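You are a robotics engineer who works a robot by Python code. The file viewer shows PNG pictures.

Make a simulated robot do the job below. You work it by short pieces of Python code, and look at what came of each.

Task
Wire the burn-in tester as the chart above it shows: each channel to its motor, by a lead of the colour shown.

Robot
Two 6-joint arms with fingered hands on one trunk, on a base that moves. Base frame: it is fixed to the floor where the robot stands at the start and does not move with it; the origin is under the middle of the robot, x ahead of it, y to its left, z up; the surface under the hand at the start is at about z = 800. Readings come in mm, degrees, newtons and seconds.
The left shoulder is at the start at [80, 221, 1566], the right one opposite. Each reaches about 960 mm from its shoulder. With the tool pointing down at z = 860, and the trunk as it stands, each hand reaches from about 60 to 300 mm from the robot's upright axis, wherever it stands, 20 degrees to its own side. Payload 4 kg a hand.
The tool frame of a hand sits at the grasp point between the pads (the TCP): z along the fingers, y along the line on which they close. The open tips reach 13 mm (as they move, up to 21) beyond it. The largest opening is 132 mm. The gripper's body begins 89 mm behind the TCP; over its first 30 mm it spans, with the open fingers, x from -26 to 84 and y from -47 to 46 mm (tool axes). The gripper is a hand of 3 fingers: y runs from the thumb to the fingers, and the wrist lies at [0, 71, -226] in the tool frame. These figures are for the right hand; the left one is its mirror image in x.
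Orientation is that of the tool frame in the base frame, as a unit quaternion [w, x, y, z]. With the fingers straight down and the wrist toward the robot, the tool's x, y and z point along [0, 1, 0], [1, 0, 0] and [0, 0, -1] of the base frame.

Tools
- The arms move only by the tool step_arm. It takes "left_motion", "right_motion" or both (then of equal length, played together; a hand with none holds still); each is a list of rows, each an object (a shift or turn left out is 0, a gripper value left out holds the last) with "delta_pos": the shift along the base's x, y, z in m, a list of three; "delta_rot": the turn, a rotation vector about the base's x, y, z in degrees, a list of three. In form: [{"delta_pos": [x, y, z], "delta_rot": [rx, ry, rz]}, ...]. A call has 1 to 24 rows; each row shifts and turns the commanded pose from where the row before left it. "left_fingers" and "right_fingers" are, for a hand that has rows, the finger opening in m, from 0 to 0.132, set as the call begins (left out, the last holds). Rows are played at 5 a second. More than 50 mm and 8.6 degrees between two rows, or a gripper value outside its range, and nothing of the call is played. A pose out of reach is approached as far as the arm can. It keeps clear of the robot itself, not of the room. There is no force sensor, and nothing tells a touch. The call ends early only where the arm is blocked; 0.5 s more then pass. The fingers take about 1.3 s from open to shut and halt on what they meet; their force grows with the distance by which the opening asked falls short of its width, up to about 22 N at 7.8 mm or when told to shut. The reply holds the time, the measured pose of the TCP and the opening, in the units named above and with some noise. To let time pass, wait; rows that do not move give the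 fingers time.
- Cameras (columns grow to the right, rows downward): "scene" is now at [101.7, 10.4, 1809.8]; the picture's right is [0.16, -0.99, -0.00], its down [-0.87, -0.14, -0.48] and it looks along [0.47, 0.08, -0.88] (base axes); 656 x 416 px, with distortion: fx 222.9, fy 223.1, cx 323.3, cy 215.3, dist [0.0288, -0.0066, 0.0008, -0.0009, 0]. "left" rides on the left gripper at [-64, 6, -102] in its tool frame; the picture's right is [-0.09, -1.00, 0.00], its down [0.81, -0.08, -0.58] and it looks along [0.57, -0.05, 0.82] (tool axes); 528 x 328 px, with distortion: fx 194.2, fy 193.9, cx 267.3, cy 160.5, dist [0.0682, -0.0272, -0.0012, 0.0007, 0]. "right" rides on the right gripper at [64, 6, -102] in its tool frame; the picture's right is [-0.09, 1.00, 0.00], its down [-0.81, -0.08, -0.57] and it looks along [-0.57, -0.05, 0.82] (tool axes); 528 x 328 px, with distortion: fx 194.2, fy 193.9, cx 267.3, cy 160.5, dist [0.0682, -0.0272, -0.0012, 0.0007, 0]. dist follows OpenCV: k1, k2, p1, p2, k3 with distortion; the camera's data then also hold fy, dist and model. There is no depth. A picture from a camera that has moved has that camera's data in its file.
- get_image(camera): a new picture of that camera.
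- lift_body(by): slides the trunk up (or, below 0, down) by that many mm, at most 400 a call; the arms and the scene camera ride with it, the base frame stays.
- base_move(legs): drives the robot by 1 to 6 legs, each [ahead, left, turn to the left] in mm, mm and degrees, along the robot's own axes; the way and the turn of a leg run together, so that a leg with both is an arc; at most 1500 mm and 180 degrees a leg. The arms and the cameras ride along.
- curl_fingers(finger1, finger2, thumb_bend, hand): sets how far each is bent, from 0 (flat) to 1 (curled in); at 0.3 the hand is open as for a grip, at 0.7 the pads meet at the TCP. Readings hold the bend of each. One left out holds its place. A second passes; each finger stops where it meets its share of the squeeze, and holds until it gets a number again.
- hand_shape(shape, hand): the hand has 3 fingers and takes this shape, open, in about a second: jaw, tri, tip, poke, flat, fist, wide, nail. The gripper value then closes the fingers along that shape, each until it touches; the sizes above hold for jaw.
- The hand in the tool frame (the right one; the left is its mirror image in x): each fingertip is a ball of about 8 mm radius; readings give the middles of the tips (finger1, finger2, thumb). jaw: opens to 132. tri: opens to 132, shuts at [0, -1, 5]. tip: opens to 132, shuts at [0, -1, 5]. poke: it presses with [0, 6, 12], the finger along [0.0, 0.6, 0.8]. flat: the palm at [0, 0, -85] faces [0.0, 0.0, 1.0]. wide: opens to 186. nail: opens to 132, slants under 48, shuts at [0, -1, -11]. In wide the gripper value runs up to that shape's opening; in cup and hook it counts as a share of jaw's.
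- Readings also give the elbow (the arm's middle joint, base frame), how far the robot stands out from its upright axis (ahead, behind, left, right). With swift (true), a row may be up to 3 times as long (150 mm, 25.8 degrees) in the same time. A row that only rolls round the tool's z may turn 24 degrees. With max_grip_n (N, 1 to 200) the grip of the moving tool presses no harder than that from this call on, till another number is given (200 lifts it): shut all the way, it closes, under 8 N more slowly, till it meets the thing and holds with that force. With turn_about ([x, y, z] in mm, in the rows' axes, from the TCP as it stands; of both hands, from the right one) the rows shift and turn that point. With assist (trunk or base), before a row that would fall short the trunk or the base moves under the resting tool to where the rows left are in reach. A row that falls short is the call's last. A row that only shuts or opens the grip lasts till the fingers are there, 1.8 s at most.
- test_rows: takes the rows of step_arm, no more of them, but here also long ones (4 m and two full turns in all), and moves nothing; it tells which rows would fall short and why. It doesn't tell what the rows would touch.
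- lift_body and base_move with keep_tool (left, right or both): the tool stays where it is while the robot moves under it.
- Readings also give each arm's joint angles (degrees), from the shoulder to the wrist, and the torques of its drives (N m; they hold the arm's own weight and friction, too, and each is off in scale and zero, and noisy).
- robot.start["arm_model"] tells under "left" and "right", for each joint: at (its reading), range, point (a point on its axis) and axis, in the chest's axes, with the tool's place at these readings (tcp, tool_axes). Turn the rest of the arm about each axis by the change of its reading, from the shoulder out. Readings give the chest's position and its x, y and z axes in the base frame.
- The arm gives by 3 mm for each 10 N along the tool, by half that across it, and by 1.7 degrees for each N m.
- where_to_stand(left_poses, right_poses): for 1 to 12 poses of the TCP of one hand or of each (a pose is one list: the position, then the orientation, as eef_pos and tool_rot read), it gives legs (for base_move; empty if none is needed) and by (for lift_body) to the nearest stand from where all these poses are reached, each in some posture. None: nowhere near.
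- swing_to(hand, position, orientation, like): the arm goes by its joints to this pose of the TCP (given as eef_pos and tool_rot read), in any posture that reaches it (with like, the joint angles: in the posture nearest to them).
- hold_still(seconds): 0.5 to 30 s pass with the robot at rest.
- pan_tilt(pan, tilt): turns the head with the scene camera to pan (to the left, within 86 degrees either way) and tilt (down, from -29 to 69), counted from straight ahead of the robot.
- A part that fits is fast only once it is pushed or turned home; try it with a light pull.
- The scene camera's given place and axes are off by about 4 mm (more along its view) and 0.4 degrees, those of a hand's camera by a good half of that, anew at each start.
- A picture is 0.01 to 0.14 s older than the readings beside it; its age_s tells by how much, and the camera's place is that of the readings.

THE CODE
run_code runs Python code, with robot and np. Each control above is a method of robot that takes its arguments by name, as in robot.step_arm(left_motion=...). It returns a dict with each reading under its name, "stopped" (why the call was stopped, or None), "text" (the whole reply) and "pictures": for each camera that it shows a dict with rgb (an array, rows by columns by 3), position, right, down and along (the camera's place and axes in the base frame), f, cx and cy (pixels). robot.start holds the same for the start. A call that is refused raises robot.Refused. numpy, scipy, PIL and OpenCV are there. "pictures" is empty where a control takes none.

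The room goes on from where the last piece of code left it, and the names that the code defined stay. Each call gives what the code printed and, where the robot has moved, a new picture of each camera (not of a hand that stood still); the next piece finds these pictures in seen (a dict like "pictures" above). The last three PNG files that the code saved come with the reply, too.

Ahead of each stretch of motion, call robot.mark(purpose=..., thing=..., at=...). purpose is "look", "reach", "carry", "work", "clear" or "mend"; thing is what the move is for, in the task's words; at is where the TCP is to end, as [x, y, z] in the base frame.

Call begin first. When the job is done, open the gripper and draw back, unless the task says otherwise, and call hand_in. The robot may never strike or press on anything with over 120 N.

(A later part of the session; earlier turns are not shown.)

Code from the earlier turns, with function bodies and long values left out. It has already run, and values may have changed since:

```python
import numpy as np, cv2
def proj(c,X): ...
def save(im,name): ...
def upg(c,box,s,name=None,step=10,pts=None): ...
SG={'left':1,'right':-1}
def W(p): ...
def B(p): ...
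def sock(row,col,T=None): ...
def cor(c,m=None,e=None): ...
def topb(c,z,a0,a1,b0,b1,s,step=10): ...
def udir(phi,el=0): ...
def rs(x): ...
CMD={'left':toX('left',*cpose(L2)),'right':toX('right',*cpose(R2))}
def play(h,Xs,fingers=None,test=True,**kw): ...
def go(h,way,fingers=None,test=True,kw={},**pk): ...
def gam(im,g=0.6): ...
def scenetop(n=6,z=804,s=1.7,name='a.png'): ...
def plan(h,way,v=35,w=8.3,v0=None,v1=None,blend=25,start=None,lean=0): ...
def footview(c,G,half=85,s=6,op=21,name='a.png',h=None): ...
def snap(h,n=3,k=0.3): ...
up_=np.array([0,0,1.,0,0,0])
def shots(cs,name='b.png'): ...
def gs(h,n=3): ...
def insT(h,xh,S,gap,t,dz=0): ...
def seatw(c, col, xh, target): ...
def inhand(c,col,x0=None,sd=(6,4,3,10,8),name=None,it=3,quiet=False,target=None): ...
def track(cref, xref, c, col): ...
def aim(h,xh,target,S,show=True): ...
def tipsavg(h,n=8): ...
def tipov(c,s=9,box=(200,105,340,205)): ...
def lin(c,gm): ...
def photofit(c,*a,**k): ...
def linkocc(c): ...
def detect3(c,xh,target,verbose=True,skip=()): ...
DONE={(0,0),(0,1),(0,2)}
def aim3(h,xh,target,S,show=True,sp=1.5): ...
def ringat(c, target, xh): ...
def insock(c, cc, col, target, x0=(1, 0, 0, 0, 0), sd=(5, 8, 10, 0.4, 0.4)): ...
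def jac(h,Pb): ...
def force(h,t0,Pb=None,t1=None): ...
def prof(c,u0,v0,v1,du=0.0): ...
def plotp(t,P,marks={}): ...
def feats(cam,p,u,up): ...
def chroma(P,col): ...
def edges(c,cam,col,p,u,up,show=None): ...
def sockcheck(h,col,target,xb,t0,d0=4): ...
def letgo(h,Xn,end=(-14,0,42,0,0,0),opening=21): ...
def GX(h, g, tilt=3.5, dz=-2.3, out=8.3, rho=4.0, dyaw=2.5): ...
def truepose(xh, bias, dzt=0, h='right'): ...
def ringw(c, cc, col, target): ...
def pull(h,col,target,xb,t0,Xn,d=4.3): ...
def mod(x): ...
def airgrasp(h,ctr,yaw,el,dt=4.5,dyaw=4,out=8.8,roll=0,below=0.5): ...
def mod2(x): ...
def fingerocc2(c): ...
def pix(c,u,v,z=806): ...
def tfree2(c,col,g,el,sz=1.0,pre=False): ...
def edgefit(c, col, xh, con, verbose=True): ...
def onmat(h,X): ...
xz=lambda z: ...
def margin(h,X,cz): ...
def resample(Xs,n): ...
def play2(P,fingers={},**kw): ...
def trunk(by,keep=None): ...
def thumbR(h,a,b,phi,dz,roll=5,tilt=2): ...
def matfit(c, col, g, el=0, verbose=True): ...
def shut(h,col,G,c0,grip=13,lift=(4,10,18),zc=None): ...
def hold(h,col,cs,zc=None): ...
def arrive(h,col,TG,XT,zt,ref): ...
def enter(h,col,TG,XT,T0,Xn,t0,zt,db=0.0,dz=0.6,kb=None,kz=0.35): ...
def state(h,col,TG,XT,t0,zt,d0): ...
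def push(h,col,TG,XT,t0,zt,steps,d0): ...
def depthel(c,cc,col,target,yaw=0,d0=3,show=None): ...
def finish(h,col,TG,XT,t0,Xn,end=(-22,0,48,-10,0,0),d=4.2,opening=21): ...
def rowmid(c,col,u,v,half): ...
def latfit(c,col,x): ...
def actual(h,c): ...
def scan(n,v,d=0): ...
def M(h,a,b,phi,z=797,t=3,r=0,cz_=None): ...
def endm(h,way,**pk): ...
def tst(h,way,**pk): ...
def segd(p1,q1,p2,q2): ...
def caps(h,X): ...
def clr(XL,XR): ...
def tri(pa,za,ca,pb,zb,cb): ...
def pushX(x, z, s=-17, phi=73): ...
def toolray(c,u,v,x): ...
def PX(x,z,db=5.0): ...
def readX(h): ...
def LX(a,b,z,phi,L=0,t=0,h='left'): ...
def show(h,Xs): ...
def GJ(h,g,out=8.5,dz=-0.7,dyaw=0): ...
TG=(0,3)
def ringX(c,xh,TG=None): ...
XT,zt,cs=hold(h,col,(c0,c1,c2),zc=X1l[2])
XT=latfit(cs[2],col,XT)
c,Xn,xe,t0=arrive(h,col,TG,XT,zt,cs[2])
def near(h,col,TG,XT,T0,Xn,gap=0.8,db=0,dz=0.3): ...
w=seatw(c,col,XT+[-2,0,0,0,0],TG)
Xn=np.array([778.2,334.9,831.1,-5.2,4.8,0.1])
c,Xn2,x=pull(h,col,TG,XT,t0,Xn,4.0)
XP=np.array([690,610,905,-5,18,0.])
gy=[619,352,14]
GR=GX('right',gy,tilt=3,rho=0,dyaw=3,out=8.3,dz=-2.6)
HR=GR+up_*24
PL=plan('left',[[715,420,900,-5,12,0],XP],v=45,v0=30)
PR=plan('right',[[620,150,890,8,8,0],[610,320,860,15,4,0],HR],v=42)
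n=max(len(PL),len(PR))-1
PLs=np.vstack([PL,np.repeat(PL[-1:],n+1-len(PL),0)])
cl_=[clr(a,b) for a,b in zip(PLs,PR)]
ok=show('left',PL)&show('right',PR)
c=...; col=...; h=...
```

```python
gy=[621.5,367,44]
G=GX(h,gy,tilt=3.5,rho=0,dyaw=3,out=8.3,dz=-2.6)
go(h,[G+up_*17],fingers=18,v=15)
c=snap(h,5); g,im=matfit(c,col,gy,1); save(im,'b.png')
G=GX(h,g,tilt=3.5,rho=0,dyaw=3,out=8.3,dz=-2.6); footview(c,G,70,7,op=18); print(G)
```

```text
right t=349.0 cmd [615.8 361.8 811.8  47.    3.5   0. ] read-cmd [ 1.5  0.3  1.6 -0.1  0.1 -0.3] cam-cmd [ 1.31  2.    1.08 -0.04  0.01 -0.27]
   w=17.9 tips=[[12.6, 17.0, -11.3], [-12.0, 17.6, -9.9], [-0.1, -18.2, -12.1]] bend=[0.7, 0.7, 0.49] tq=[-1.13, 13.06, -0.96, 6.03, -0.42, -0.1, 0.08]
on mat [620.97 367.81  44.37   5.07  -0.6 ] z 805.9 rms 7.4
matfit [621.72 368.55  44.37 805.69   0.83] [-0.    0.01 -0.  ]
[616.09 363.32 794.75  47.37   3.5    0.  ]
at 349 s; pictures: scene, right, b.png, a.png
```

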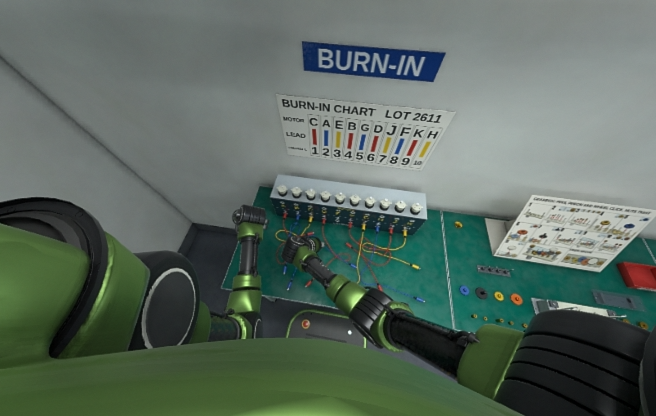

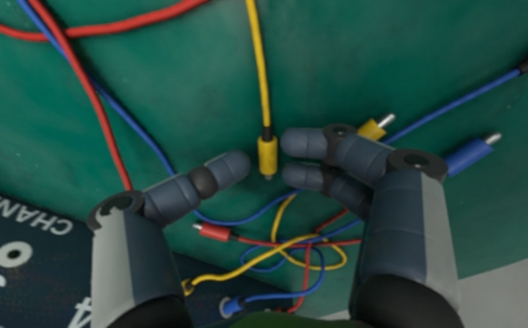

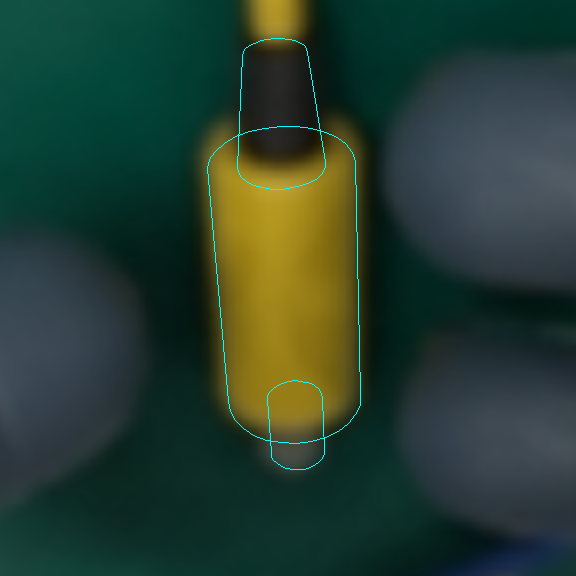

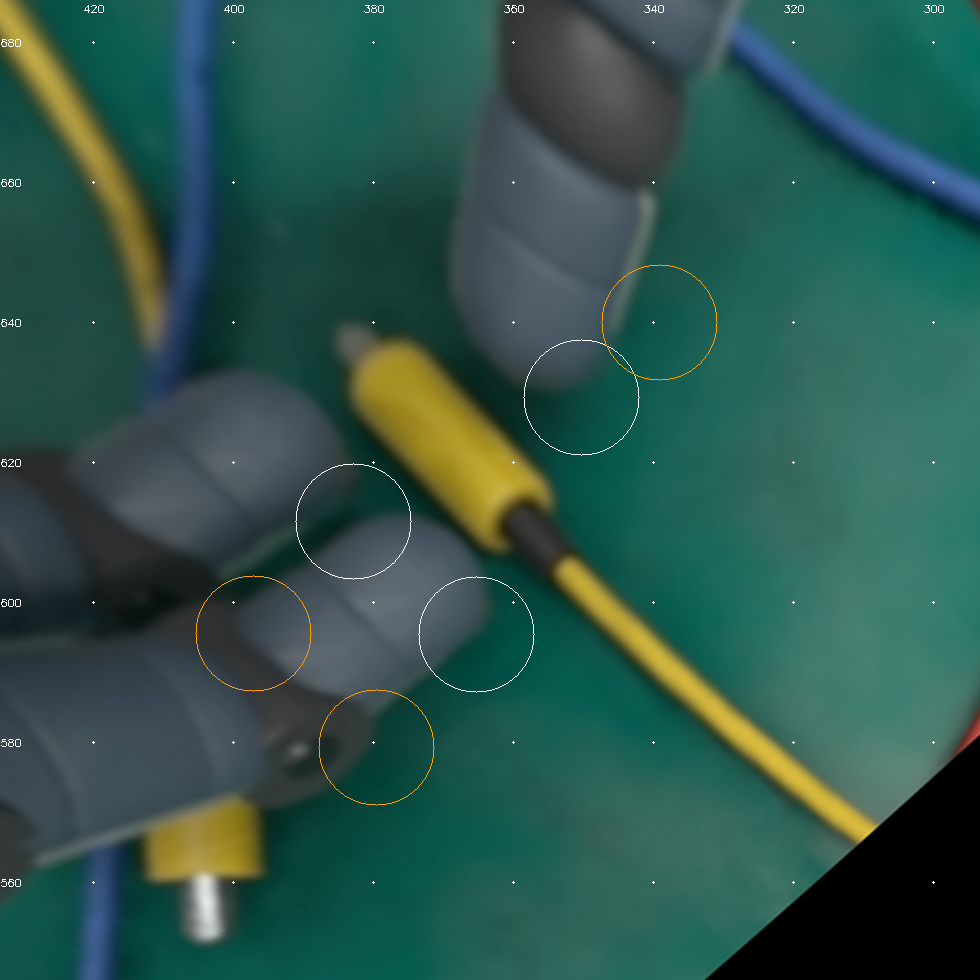

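```python
def descend(h,G,ease=0,op=None):
    ts=np.r_[udir(G[3]+90*SG[h])[:2],0,0,0,0]; G=G+ts*ease; X=CMD[h]
    pts=[q for q in (G+up_*14-ts*ease*0.55,G+up_*8-ts*ease*0.45,G+up_*3) if q[2]<X[2]-2]
    play(h,[X]+pts+[G],test=False,fingers=op); c0=gs(h,4); shots((c0,)); print('at',actual(h,c0)); return G,c0
G,c0=descend(h,G,4)
```

```text
right t=350.4 cmd [619.  360.6 794.8  47.4   3.5   0. ] read-cmd [ 0.3 -1.1  2.3  0.1 -0.1  0.1] cam-cmd [ 0.68 -0.03  2.25  0.06 -0.18  0.05]
   w=18.4 tips=[[12.6, 17.0, -11.3], [-12.0, 17.6, -9.9], [0.3, -17.9, -12.8]] bend=[0.7, 0.7, 0.5] tq=[-0.96, 12.23, -0.93, 3.49, 0.24, 0.7, 0.32]
at [619.72 360.59 797.4   47.43   3.32   0.05]
at 351 s; pictures: scene, right, b.png
```

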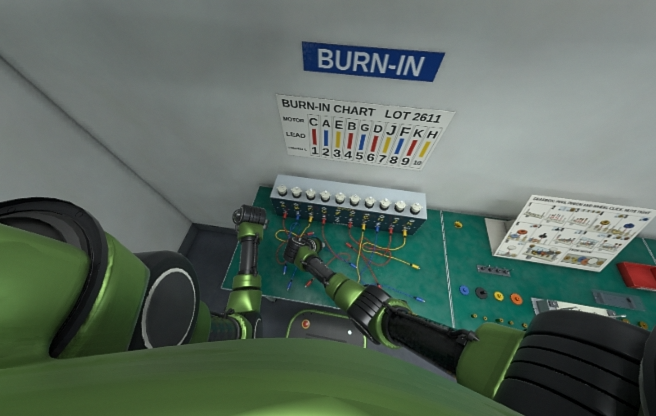

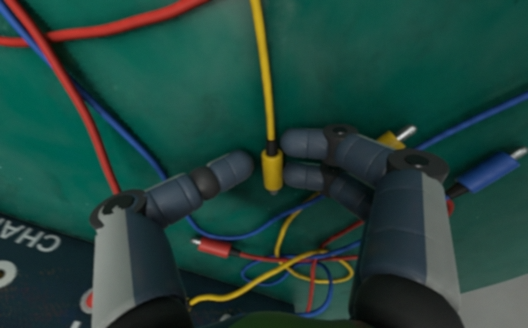

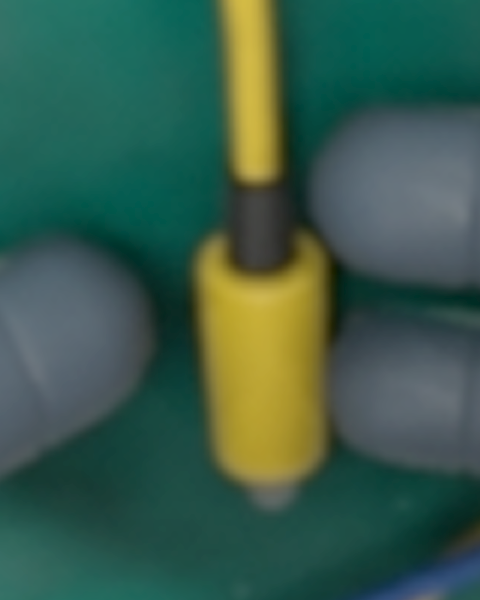

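```python
XT,zt,cs=shut(h,col,G,c0); XT=latfit(cs[2],col,XT); print(XT,zt)
```

```text
right t=351.6 cmd [619.  360.6 794.8  47.4   3.5   0. ] read-cmd [ 0.8 -0.2  3.5  0.1 -0.1  0.1] cam-cmd [1.5  1.27 3.87 0.19 0.02 0.1 ]
   w=6.8 tips=[[11.6, 10.9, -11.0], [-12.3, 10.8, -10.6], [0.1, -11.8, -12.3]] bend=[0.73, 0.73, 0.55] tq=[-1.08, 10.67, -1.02, 2.99, 0.62, 0.21, 0.07]
right t=352.7 cmd [619.  360.6 812.8  47.4   3.5   0. ] read-cmd [ 0.1 -0.3 -0.7  0.1 -0.1  0.3] cam-cmd [-0.88  0.07 -1.37  0.07 -0.15  0.25]
   w=6.8 tips=[[12.4, 9.8, -11.1], [-12.7, 11.3, -11.3], [0.0, -11.0, -14.2]] bend=[0.74, 0.73, 0.55] tq=[-0.19, 13.31, -0.76, 6.21, -0.44, -0.14, 0.02]
height read 799.0
inhand [ 9.32 -1.28 -6.   -5.38 -1.82] rms 6.3
inhand [ 9.8  -0.98 -6.45 -5.63 -1.09] rms 5.1
edgefit [ 9.53 -1.28 -6.87 -5.38  1.89] tip z -6.2 [-0.  0. -0. -0.]
edgefit [ 9.81 -0.98 -7.15 -5.63  1.93] tip z -6.5 [-0.02  0.07 -0.01  0.  ]
latfit [ 9.81 -1.3  -7.15 -5.15  1.93] widths 8.1 17.0
[ 9.81 -1.3  -7.15 -5.15  1.93] -7.483723019055098
at 353 s; pictures: scene, right, b.png
```

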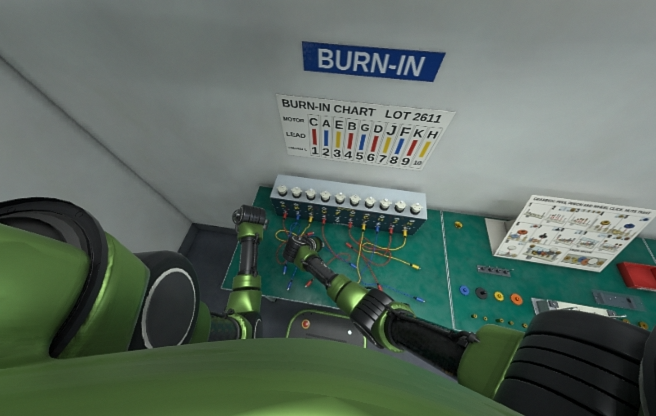

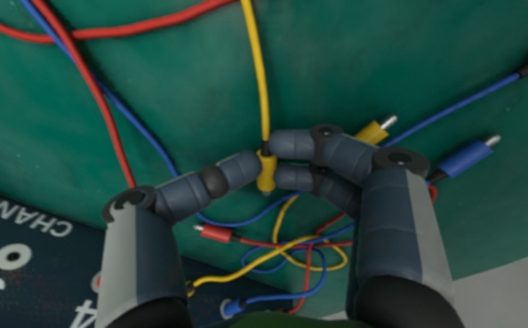

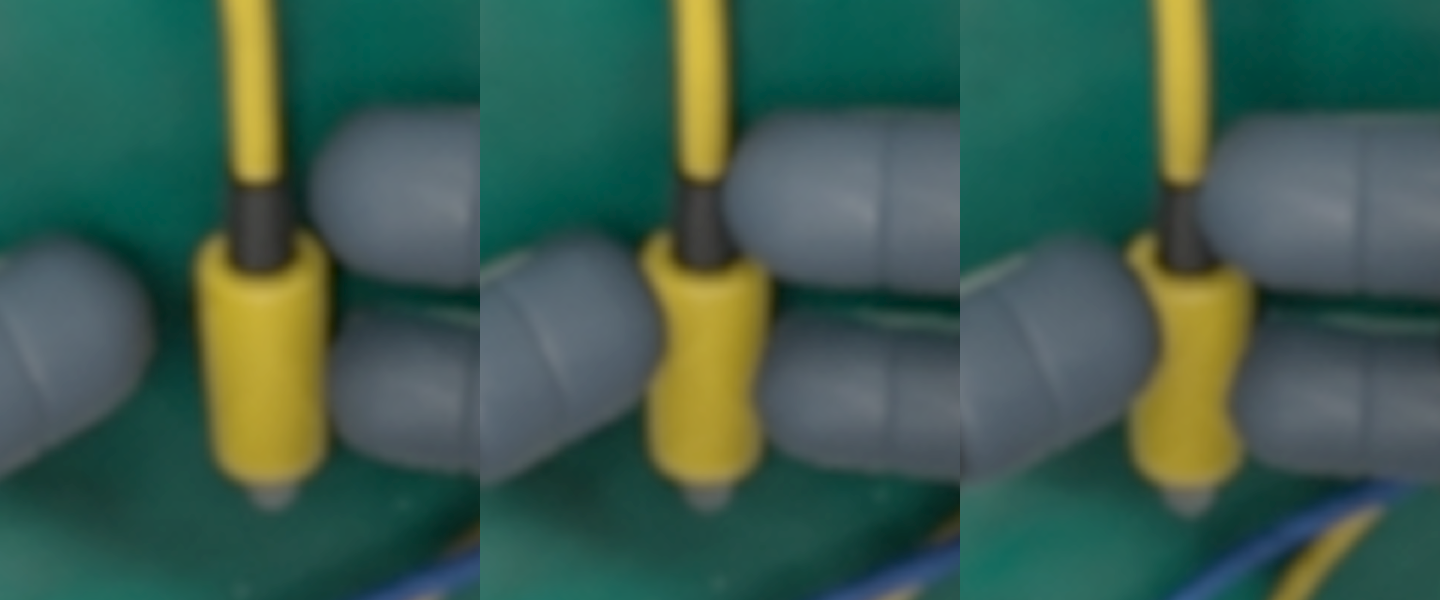

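```python
XT[0]-=0.3; XT[2]-=0.4; zt-=0.4
TG=(1,8); S=B(sock(*TG)); T0=2.6
F=insT(h,XT,S,5,T0,0.4); print(S,F)
robot.mark(purpose='carry',thing='yellow lead of channel 7 to motor J',at=W(F[:3]).round().tolist())
R_=lambda *a:LX(*a,h='right')
way=[R_(592,320,865,42,8,3),R_(560,215,925,25,18,3),R_(590,80,972,10,20,3),R_(680,-12,955,5,8,3),F+[-20,-3,3,0,0,0],F]
Xs=plan(h,way,v=38,v0=14,v1=7)
if show(h,Xs):
    play(h,Xs); c,Xn,xe,t0=arrive(h,col,TG,XT,zt,cs[2]); cs_=scenetop(name='c.png')
```

```text
[794.01  25.86 934.55] [759.27  26.26 926.74   5.26   2.6    0.  ]
18 rows, margins [36, 34, 31, 27, 25, 23, 21, 21, 21, 22, 23, 24, 25, 25, 23, 21, 20, 21, 21] err 0.0
right t=356.8 cmd [759.3  26.3 926.7   5.3   2.6   0. ] read-cmd [ 0.9  0.2 -0.4  0.1  0.   0.1] cam-cmd [ 0.23 -0.07 -2.17 -0.   -0.03  0.07]
   w=6.5 tips=[[12.4, 9.8, -11.1], [-13.0, 10.1, -10.6], [0.0, -11.0, -14.2]] bend=[0.74, 0.73, 0.56] tq=[-0.16, 12.75, -0.8, 6.28, -0.47, 0.12, 0.1]
rings [(0, 5), (1, 7), (1, 9)] actual-cmd [-0.73 -0.22 -0.96  0.04 -0.02  0.16] tip [-5.72 -0.24 -0.58] [0.15 0.63]
edgefit [ 9.17 -1.3  -7.55 -5.15  2.06] tip z -6.8 [ 0.01 -0.04  0.   -0.  ]
at 357 s; pictures: scene, right, b.png, a.png, c.png
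```

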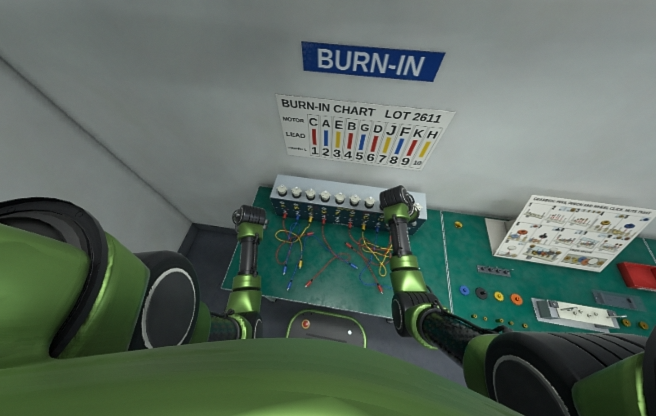

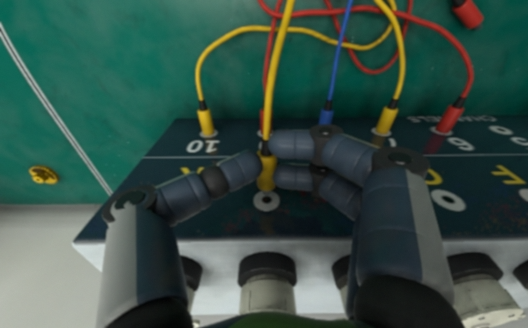

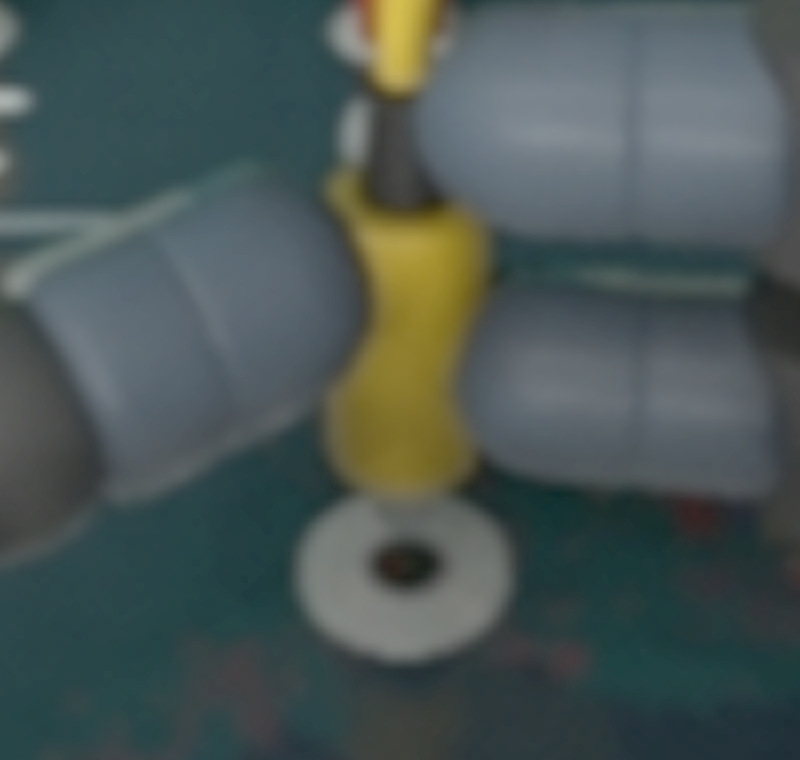

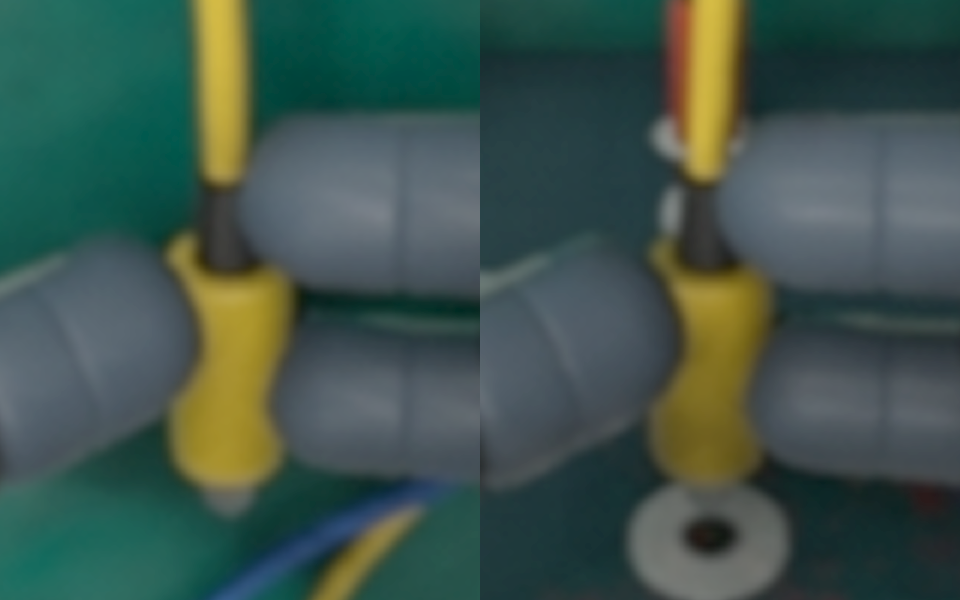

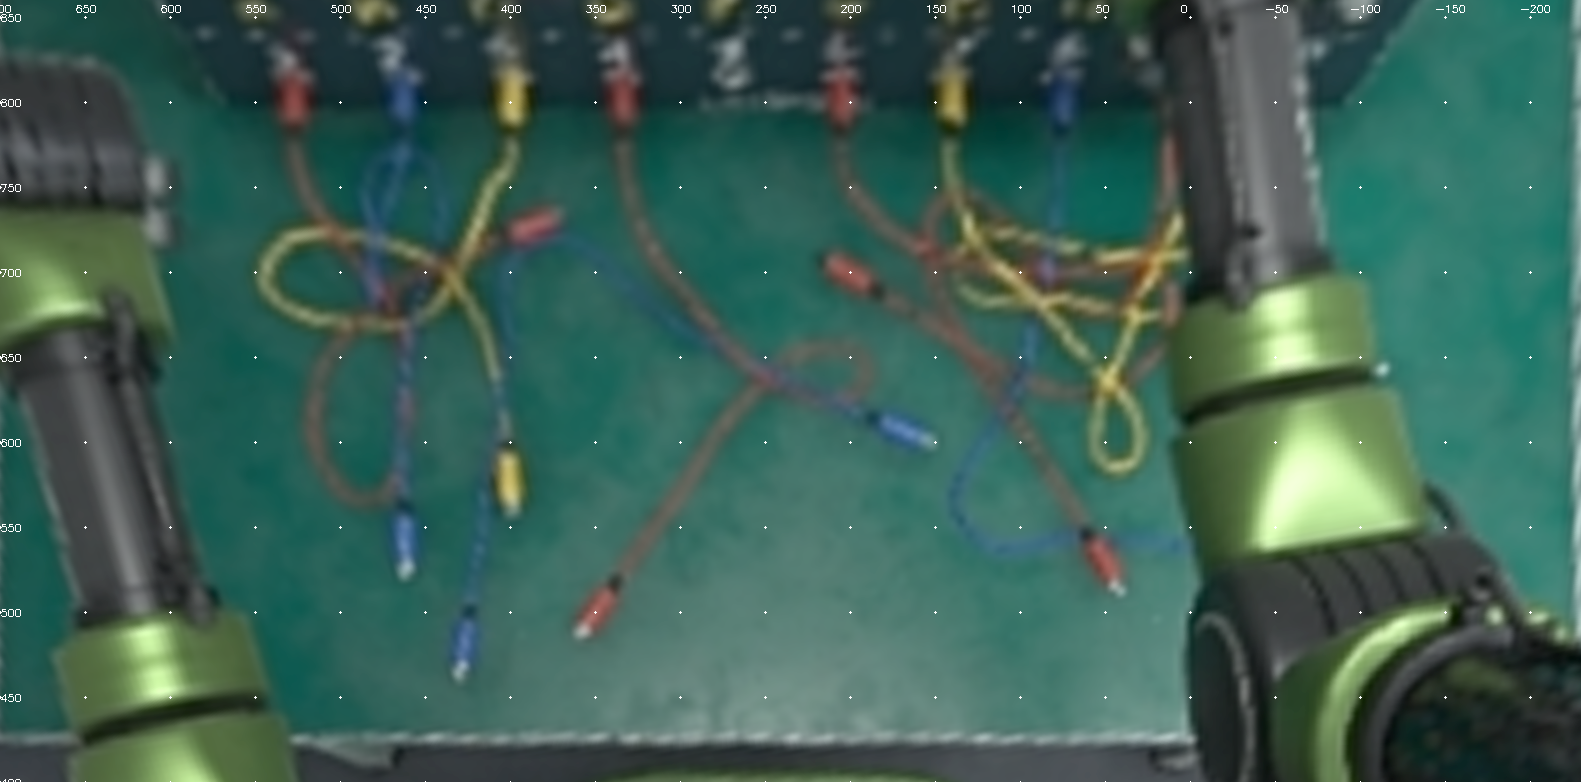

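```python
print('top front edge',pix(c,268,238,963),'motor base front',pix(c,268,254,963))
upg(c,(200,210,340,328),7,'a.png')
upg(cs_,(340,170,440,250),11,'b.png')
print([(r,k,np.round(proj(cor(c),sock(r,k)),1)) for r,k in ((1,7),(1,8),(1,9),(0,8))])
```

```text
top front edge [793.79  26.94 963.  ] motor base front [811.86  26.96 963.  ]
[(1, 7, array([355.8, 199.7])), (1, 8, array([266., 200.])), (1, 9, array([175.7, 201.2])), (0, 8, array([265.6, 132.5]))]
at 357 s; pictures: a.png, b.png
```

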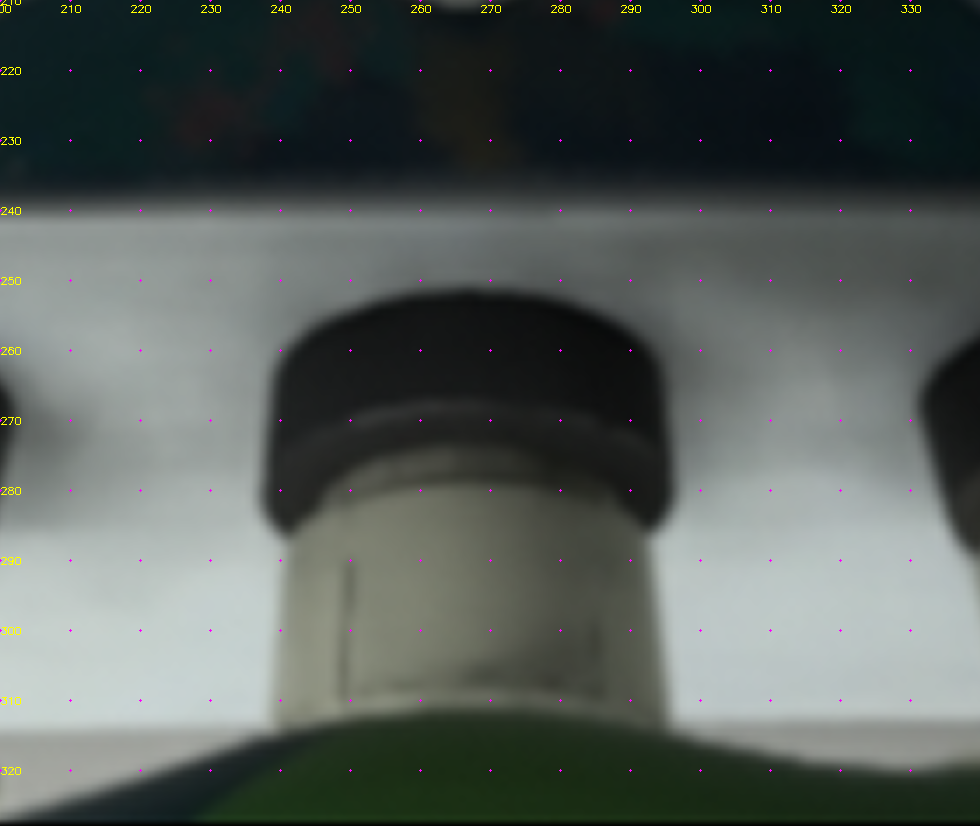

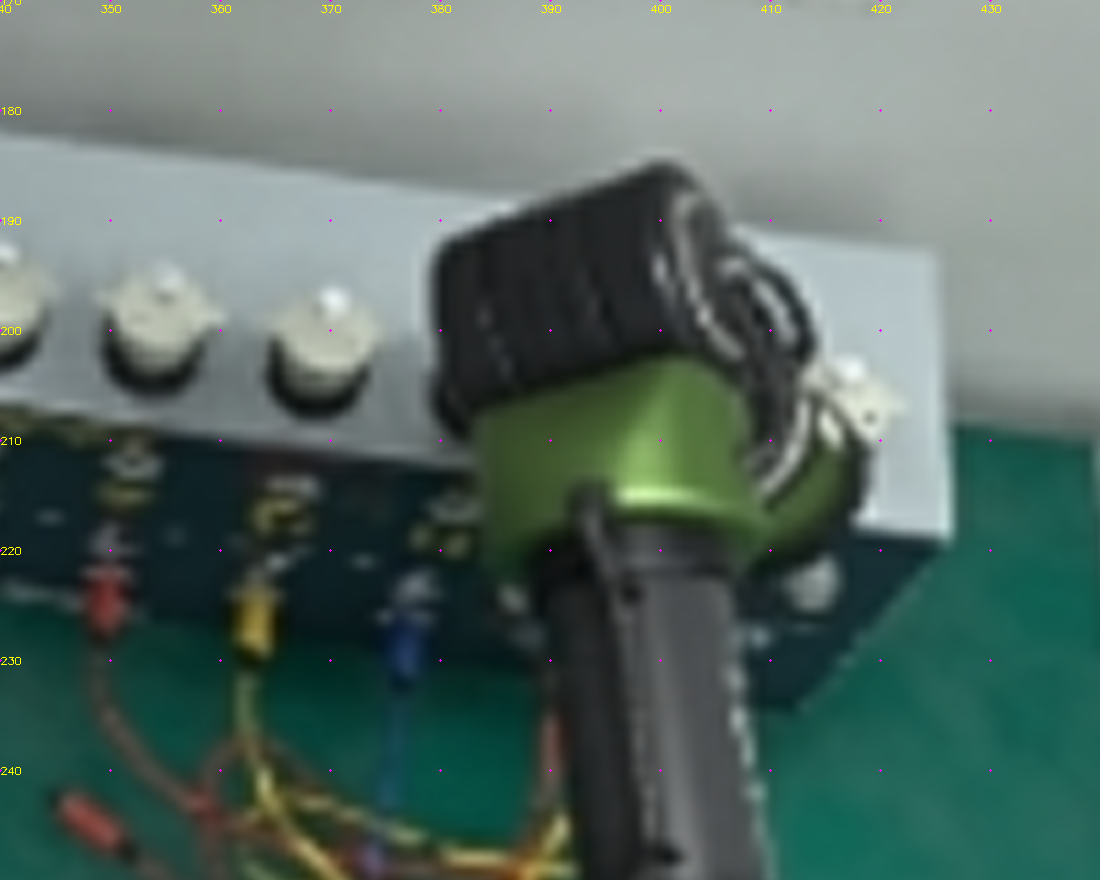

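```python
XT[0]=9.25
c,Xn=near(h,col,TG,XT,T0,Xn,gap=1.0,db=0,dz=0.5)
```

```text
right t=357.6 cmd [763.5  26.3 926.8   5.3   2.6   0. ] read-cmd [ 0.  -0.1  0.6  0.1  0.   0.1] cam-cmd [ 1.23 -0.76  0.21  0.01  0.05  0.09]
   w=6.5 tips=[[12.4, 9.8, -11.1], [-12.5, 11.6, -11.1], [0.0, -11.0, -14.2]] bend=[0.74, 0.73, 0.56] tq=[-0.44, 13.25, -0.91, 6.5, -0.63, 0.1, 0.1]
rings [(1, 7), (1, 9), (0, 5)] actual-cmd [-0.6  -0.44  0.06  0.    0.03  0.2 ] tip [-1.6  -0.47  0.57] [0.11 0.67]
at 358 s; pictures: scene, right, b.png
```

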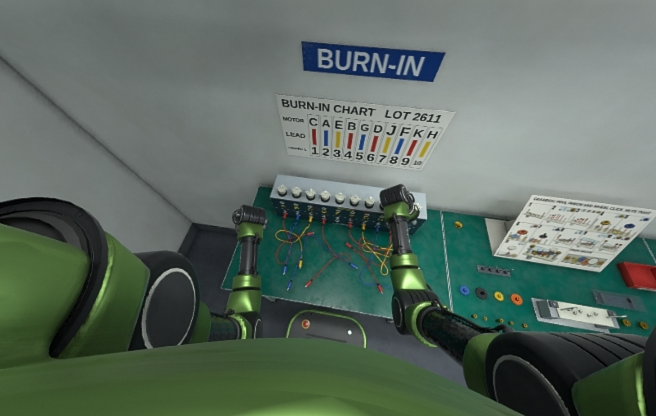

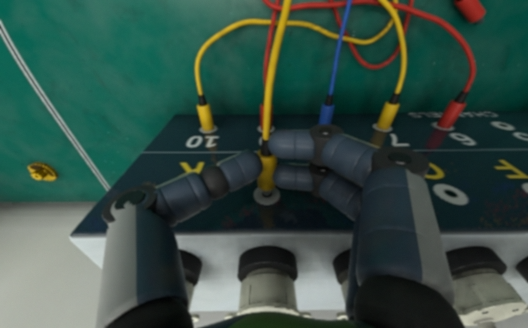

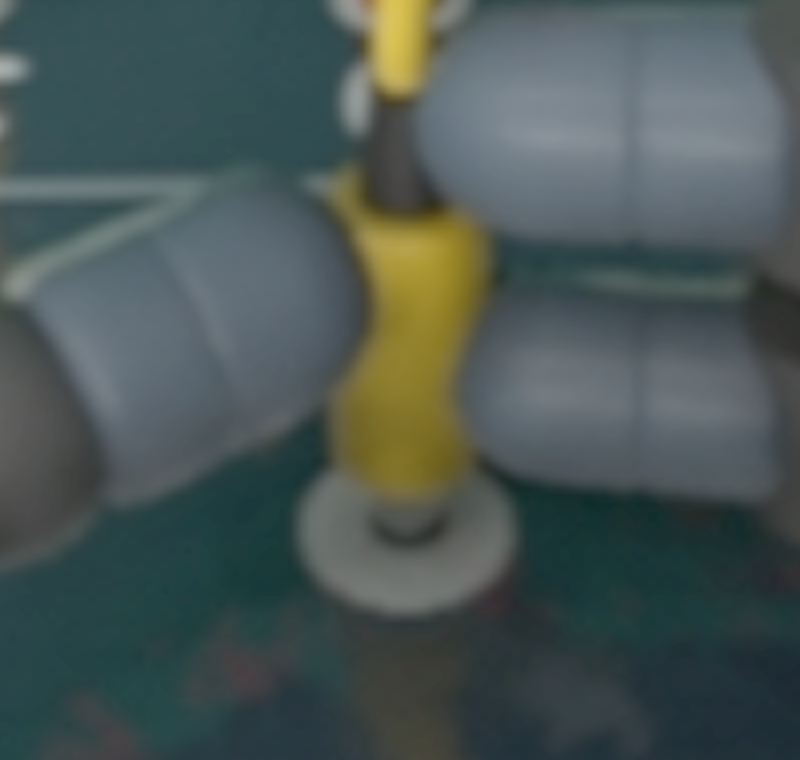

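```python
c,Xn,x=push(h,col,TG,XT,t0,zt,[(1.6,0.3,0),(3.4,0.4,0.2)],1.5)
```

```text
right t=358.3 cmd [766.9  26.7 927.    5.3   2.6   0. ] read-cmd [-1.  -1.4 -0.1  0.1  0.   0.1] cam-cmd [ 0.02 -1.27  0.6   0.09 -0.05 -0.  ]
   w=6.4 tips=[[12.4, 9.8, -11.1], [-12.3, 9.9, -10.2], [0.0, -11.0, -14.2]] bend=[0.74, 0.73, 0.56] tq=[-0.77, 14.76, -0.88, 7.03, -0.52, 0.67, 0.33]
rings [(1, 7), (1, 9), (0, 5)] actual [765.2  26.4 927.1   5.2   2.5   0.2] -cmd [-1.7 -0.3  0.  -0.  -0.1  0.2]
force by hand [2.3 0.6 1. ] resid [ 0.32 -0.1   0.18  0.04  0.01 -0.01]
edges: depth 0.7 el 0.5 resid [ 0.04 -0.13  0.01] front only 0.6
tip [0.68 0.1  0.71] [0.08 0.59]
edgefit [ 8.74 -1.3  -7.49 -5.15  2.55] tip z -6.6 [ 0.02 -0.08  0.01 -0.  ]
at 358 s; pictures: scene, b.png
```

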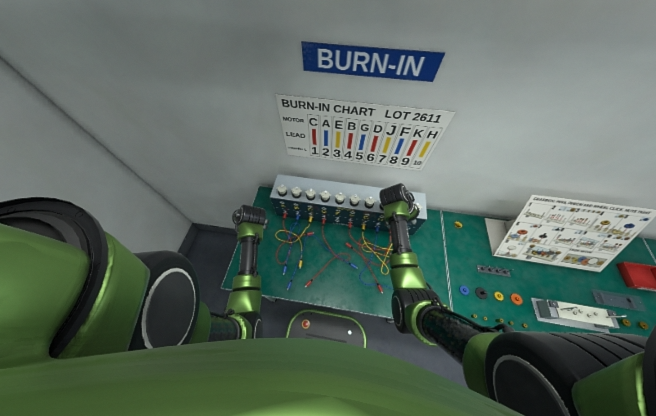

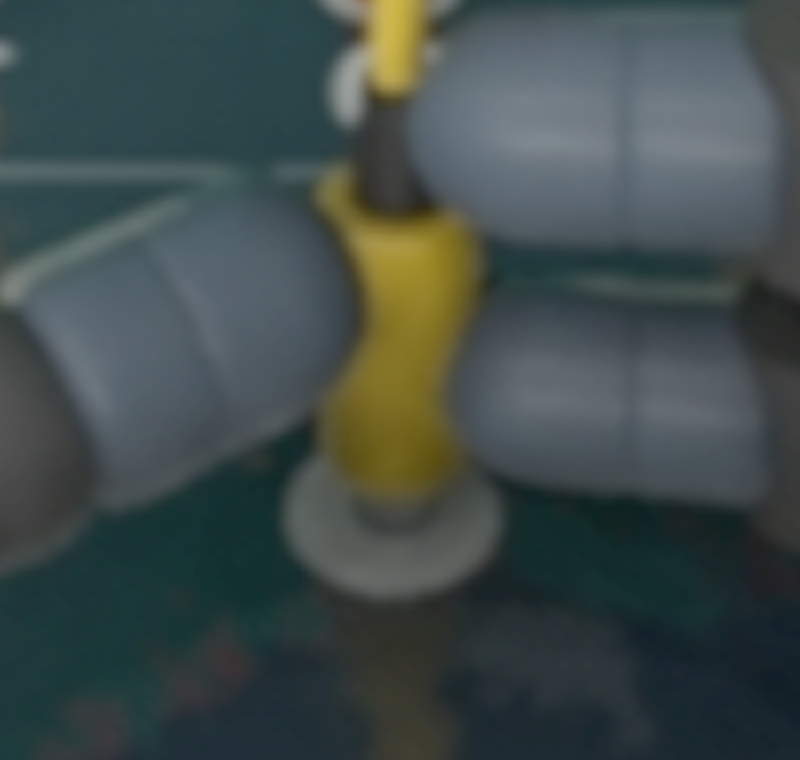

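```python
c,Xn,x=push(h,col,TG,XT,t0,zt,[(1.5,0,0),(3,0,0.2),(4.5,0,0.4)],4)
```

```text
right t=359.5 cmd [771.4  26.7 927.4   5.3   2.6   0. ] read-cmd [ 0.3 -0.9  2.  -0.1  0.   0.1] cam-cmd [-0.01 -1.58  1.05 -0.    0.01  0.07]
   w=0.7 tips=[[12.3, 5.9, -13.0], [-12.0, 4.5, -12.3], [0.4, -5.6, -14.4]] bend=[0.76, 0.76, 0.59] tq=[-0.24, 13.78, -1.0, 6.36, -0.45, 0.12, 0.02]
rings [(1, 7), (0, 5), (1, 9)] actual [771.   26.3 927.5   5.1   2.6   0.3] -cmd [-0.4 -0.3  0.  -0.2 -0.   0.3]
force by hand [-0.4  0.4  0.9] resid [-0.1  -0.77  0.18  0.   -0.04  0.06]
edges: depth 13.4 el -7.3 resid [ 1.52 -5.22  0.48] front only 12.8
tip [ 6.46 -0.09  1.08] [-0.08  0.6 ]
edgefit failed
at 360 s; pictures: scene, right, b.png
```

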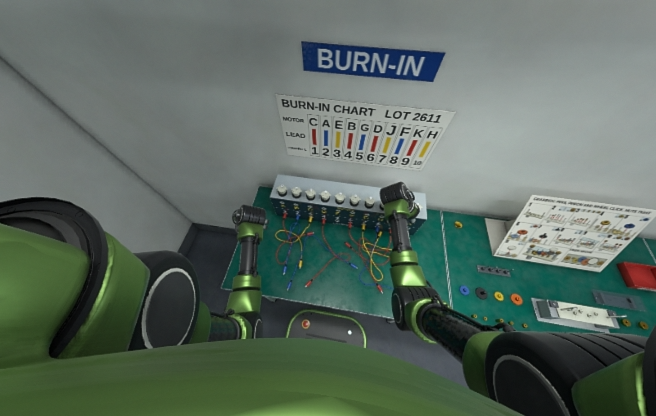

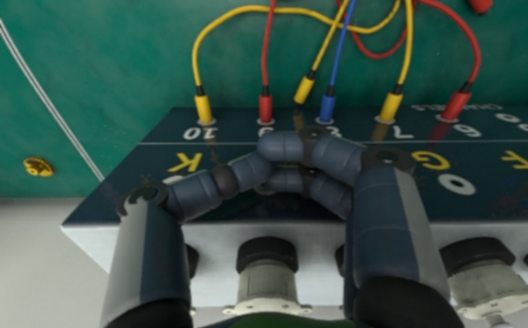

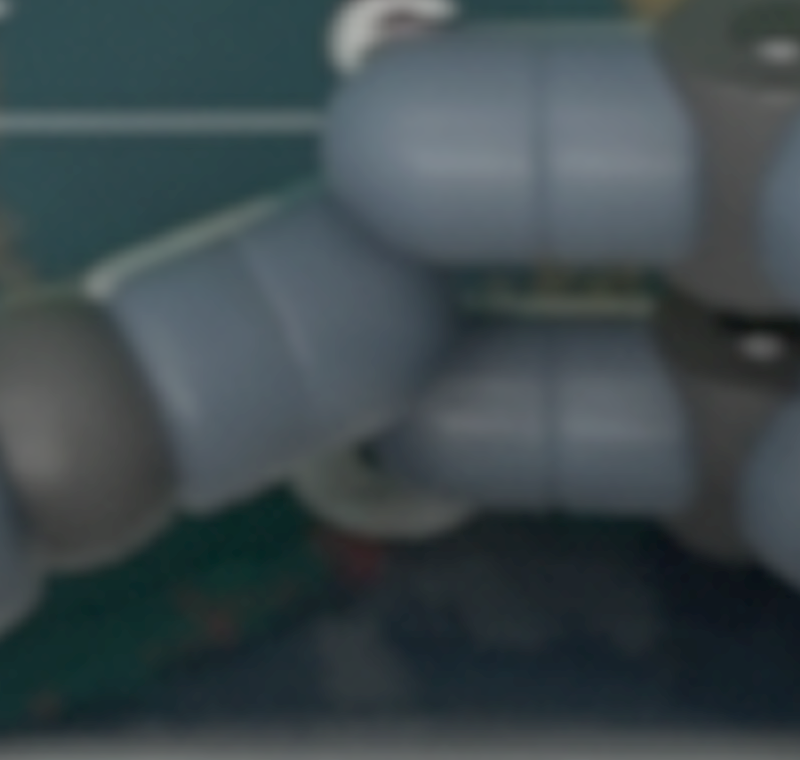

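```python
cF=c
X=np.array([675,50,915,0,10,0.])
robot.mark(purpose='mend',thing='yellow plug that slipped out at motor J',at=W(X[:3]).round().tolist())
go(h,[CMD[h]+[-25,0,0,0,0,0],X],fingers=60,v=30,kw={'max_grip_n':200})
c=gs(h,10); cs_=scenetop(name='c.png')
save(gam(topb(cor(c),804,590,800,-50,230,5,step=20),0.75),'a.png')
save(gam(topb(cor(cF),804,690,800,-50,230,5,step=20),0.75),'b.png')
```

```text
right t=362.2 cmd [675.  50. 915.   0.  10.   0.] read-cmd [ 0.7  0.1  0.6 -0.1 -0.1  0.1] cam-cmd [ 0.46  0.54  1.34 -0.15 -0.15  0.2 ]
   w=59.8 tips=[[12.0, 38.0, -3.3], [-12.3, 37.5, -3.6], [0.3, -38.7, -4.0]] bend=[0.53, 0.54, 0.48] tq=[-1.19, 8.21, -0.89, 6.34, -0.51, -0.04, 0.12]
at 362 s; pictures: scene, right, c.png, a.png, b.png
```

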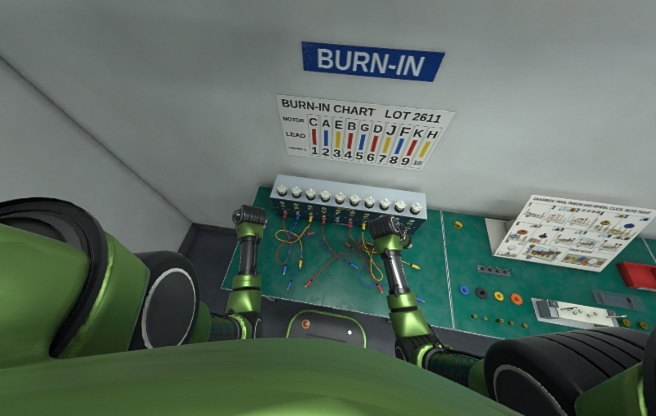

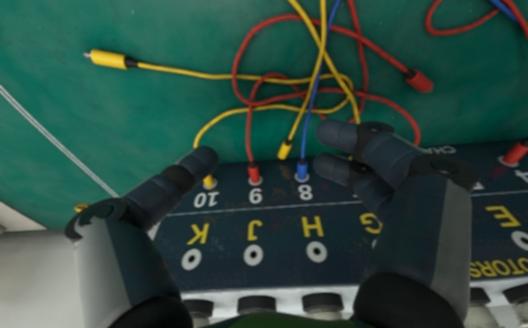

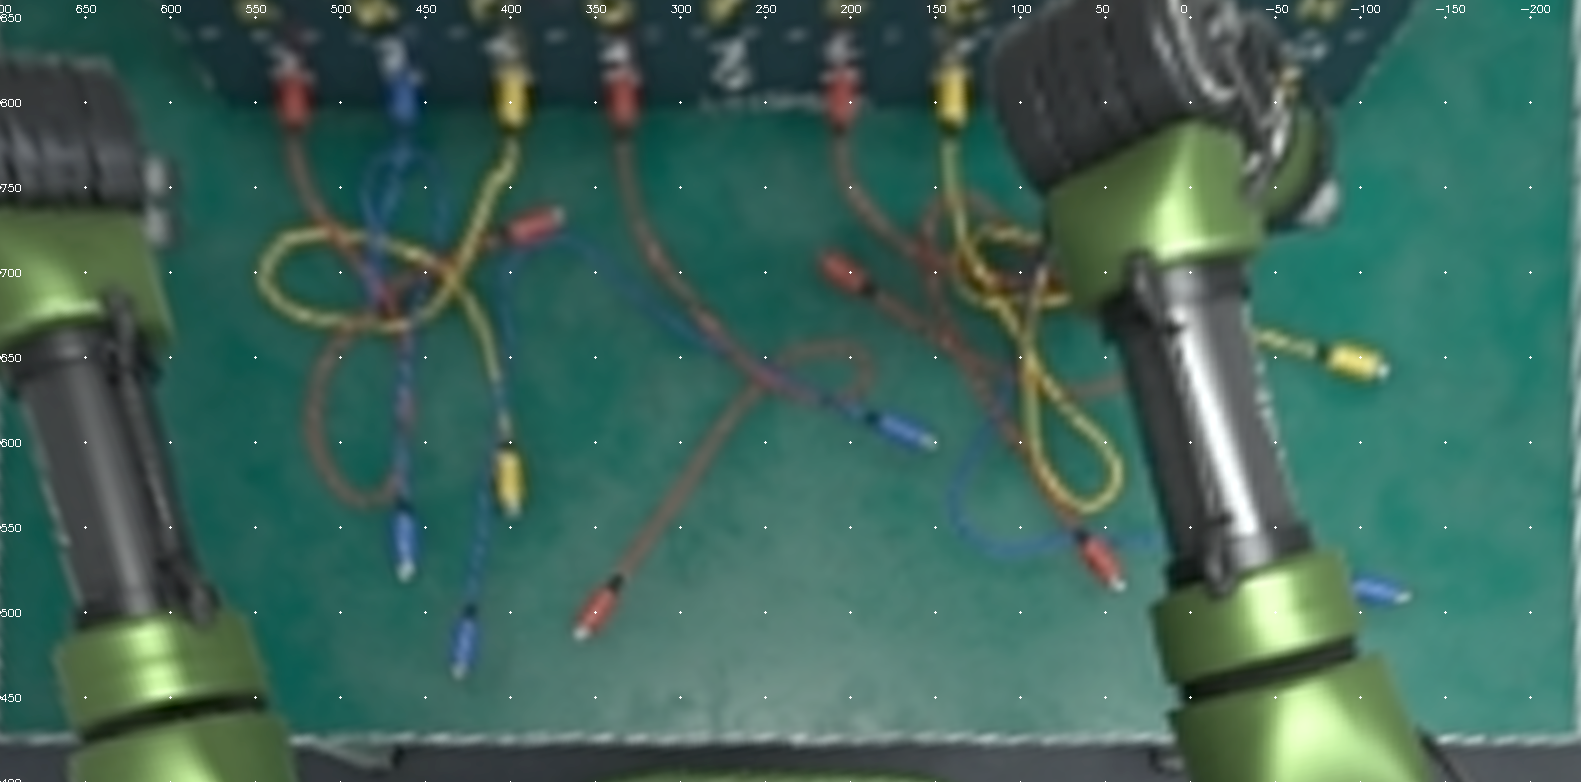

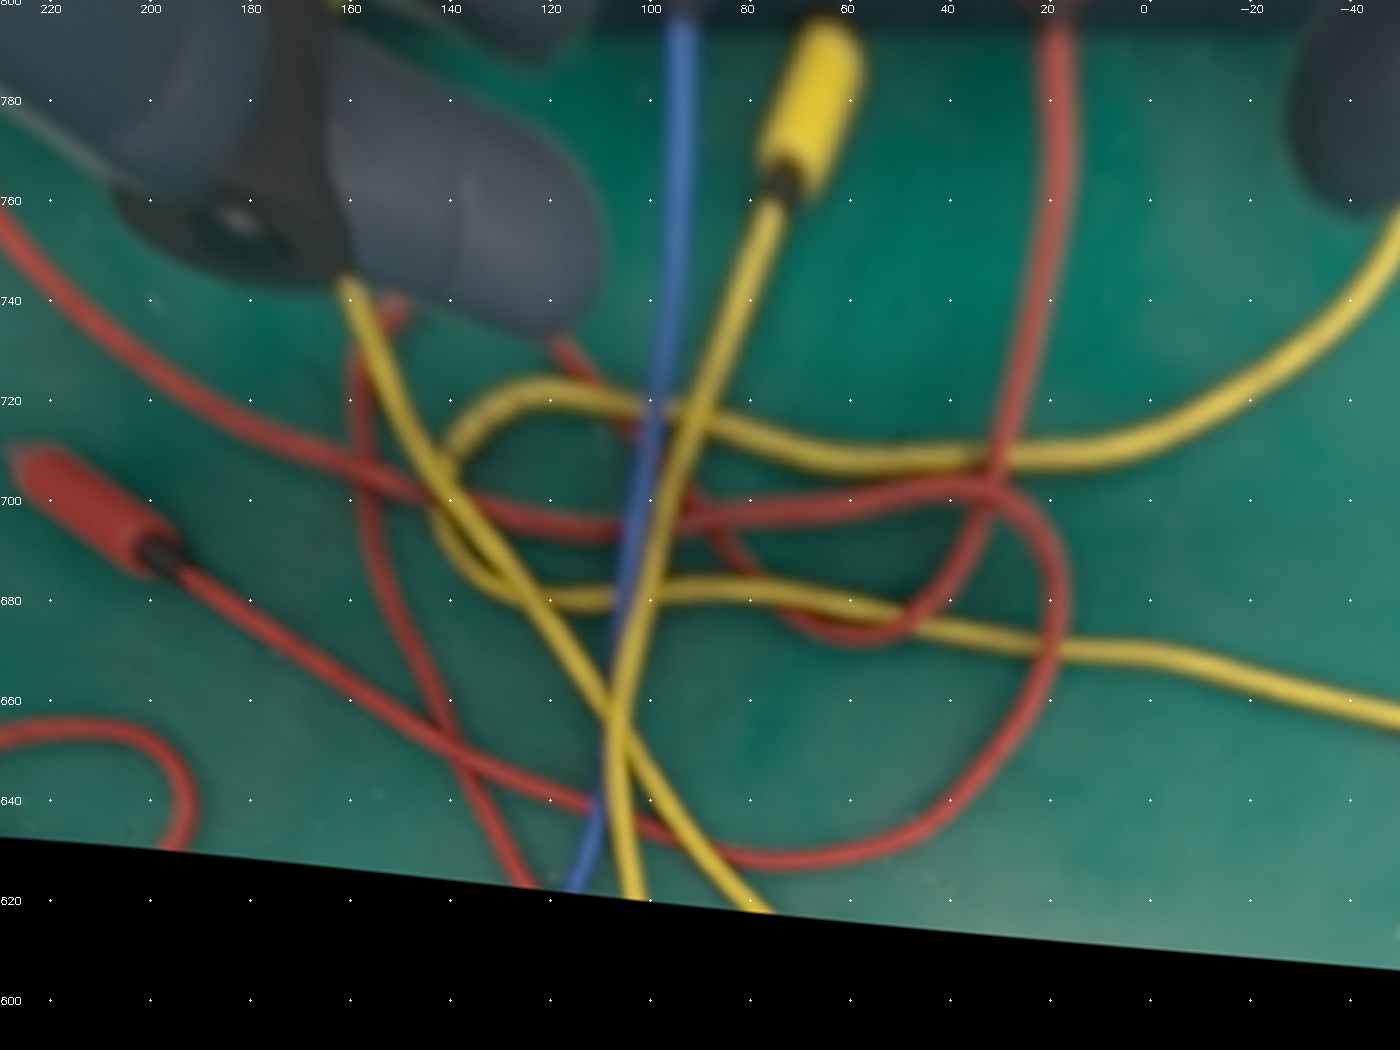

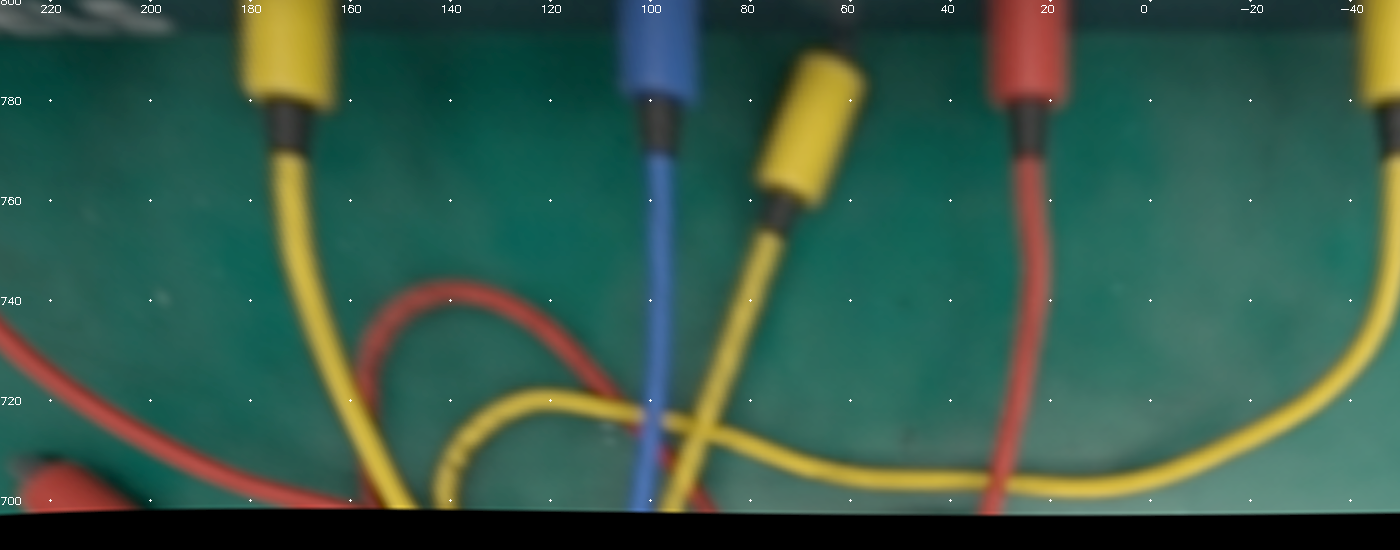

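```python
cG=c
X=np.array([612,97,845,4,0,0.])
robot.mark(purpose='mend',thing='cord of the fallen yellow plug',at=W(X[:3]-[0,0,40]).round().tolist())
go(h,[X],fingers=24,v=30)
c=gs(h,10); cH=c
save(gam(topb(cor(c),804,540,760,0,200,6,step=20),0.75),'a.png')
```

```text
right t=363.9 cmd [612.  97. 845.   4.   0.   0.] read-cmd [ 0.7 -0.5  0.1  0.  -0.1  0.1] cam-cmd [ 2.1   0.09 -0.06  0.02 -0.23 -0.02]
   w=23.3 tips=[[12.4, 20.4, -10.8], [-11.4, 19.4, -10.6], [-0.6, -21.0, -11.8]] bend=[0.68, 0.68, 0.48] tq=[-0.37, 7.64, -0.92, 5.67, -0.38, -0.02, 0.03]
at 364 s; pictures: scene, right, a.png
```

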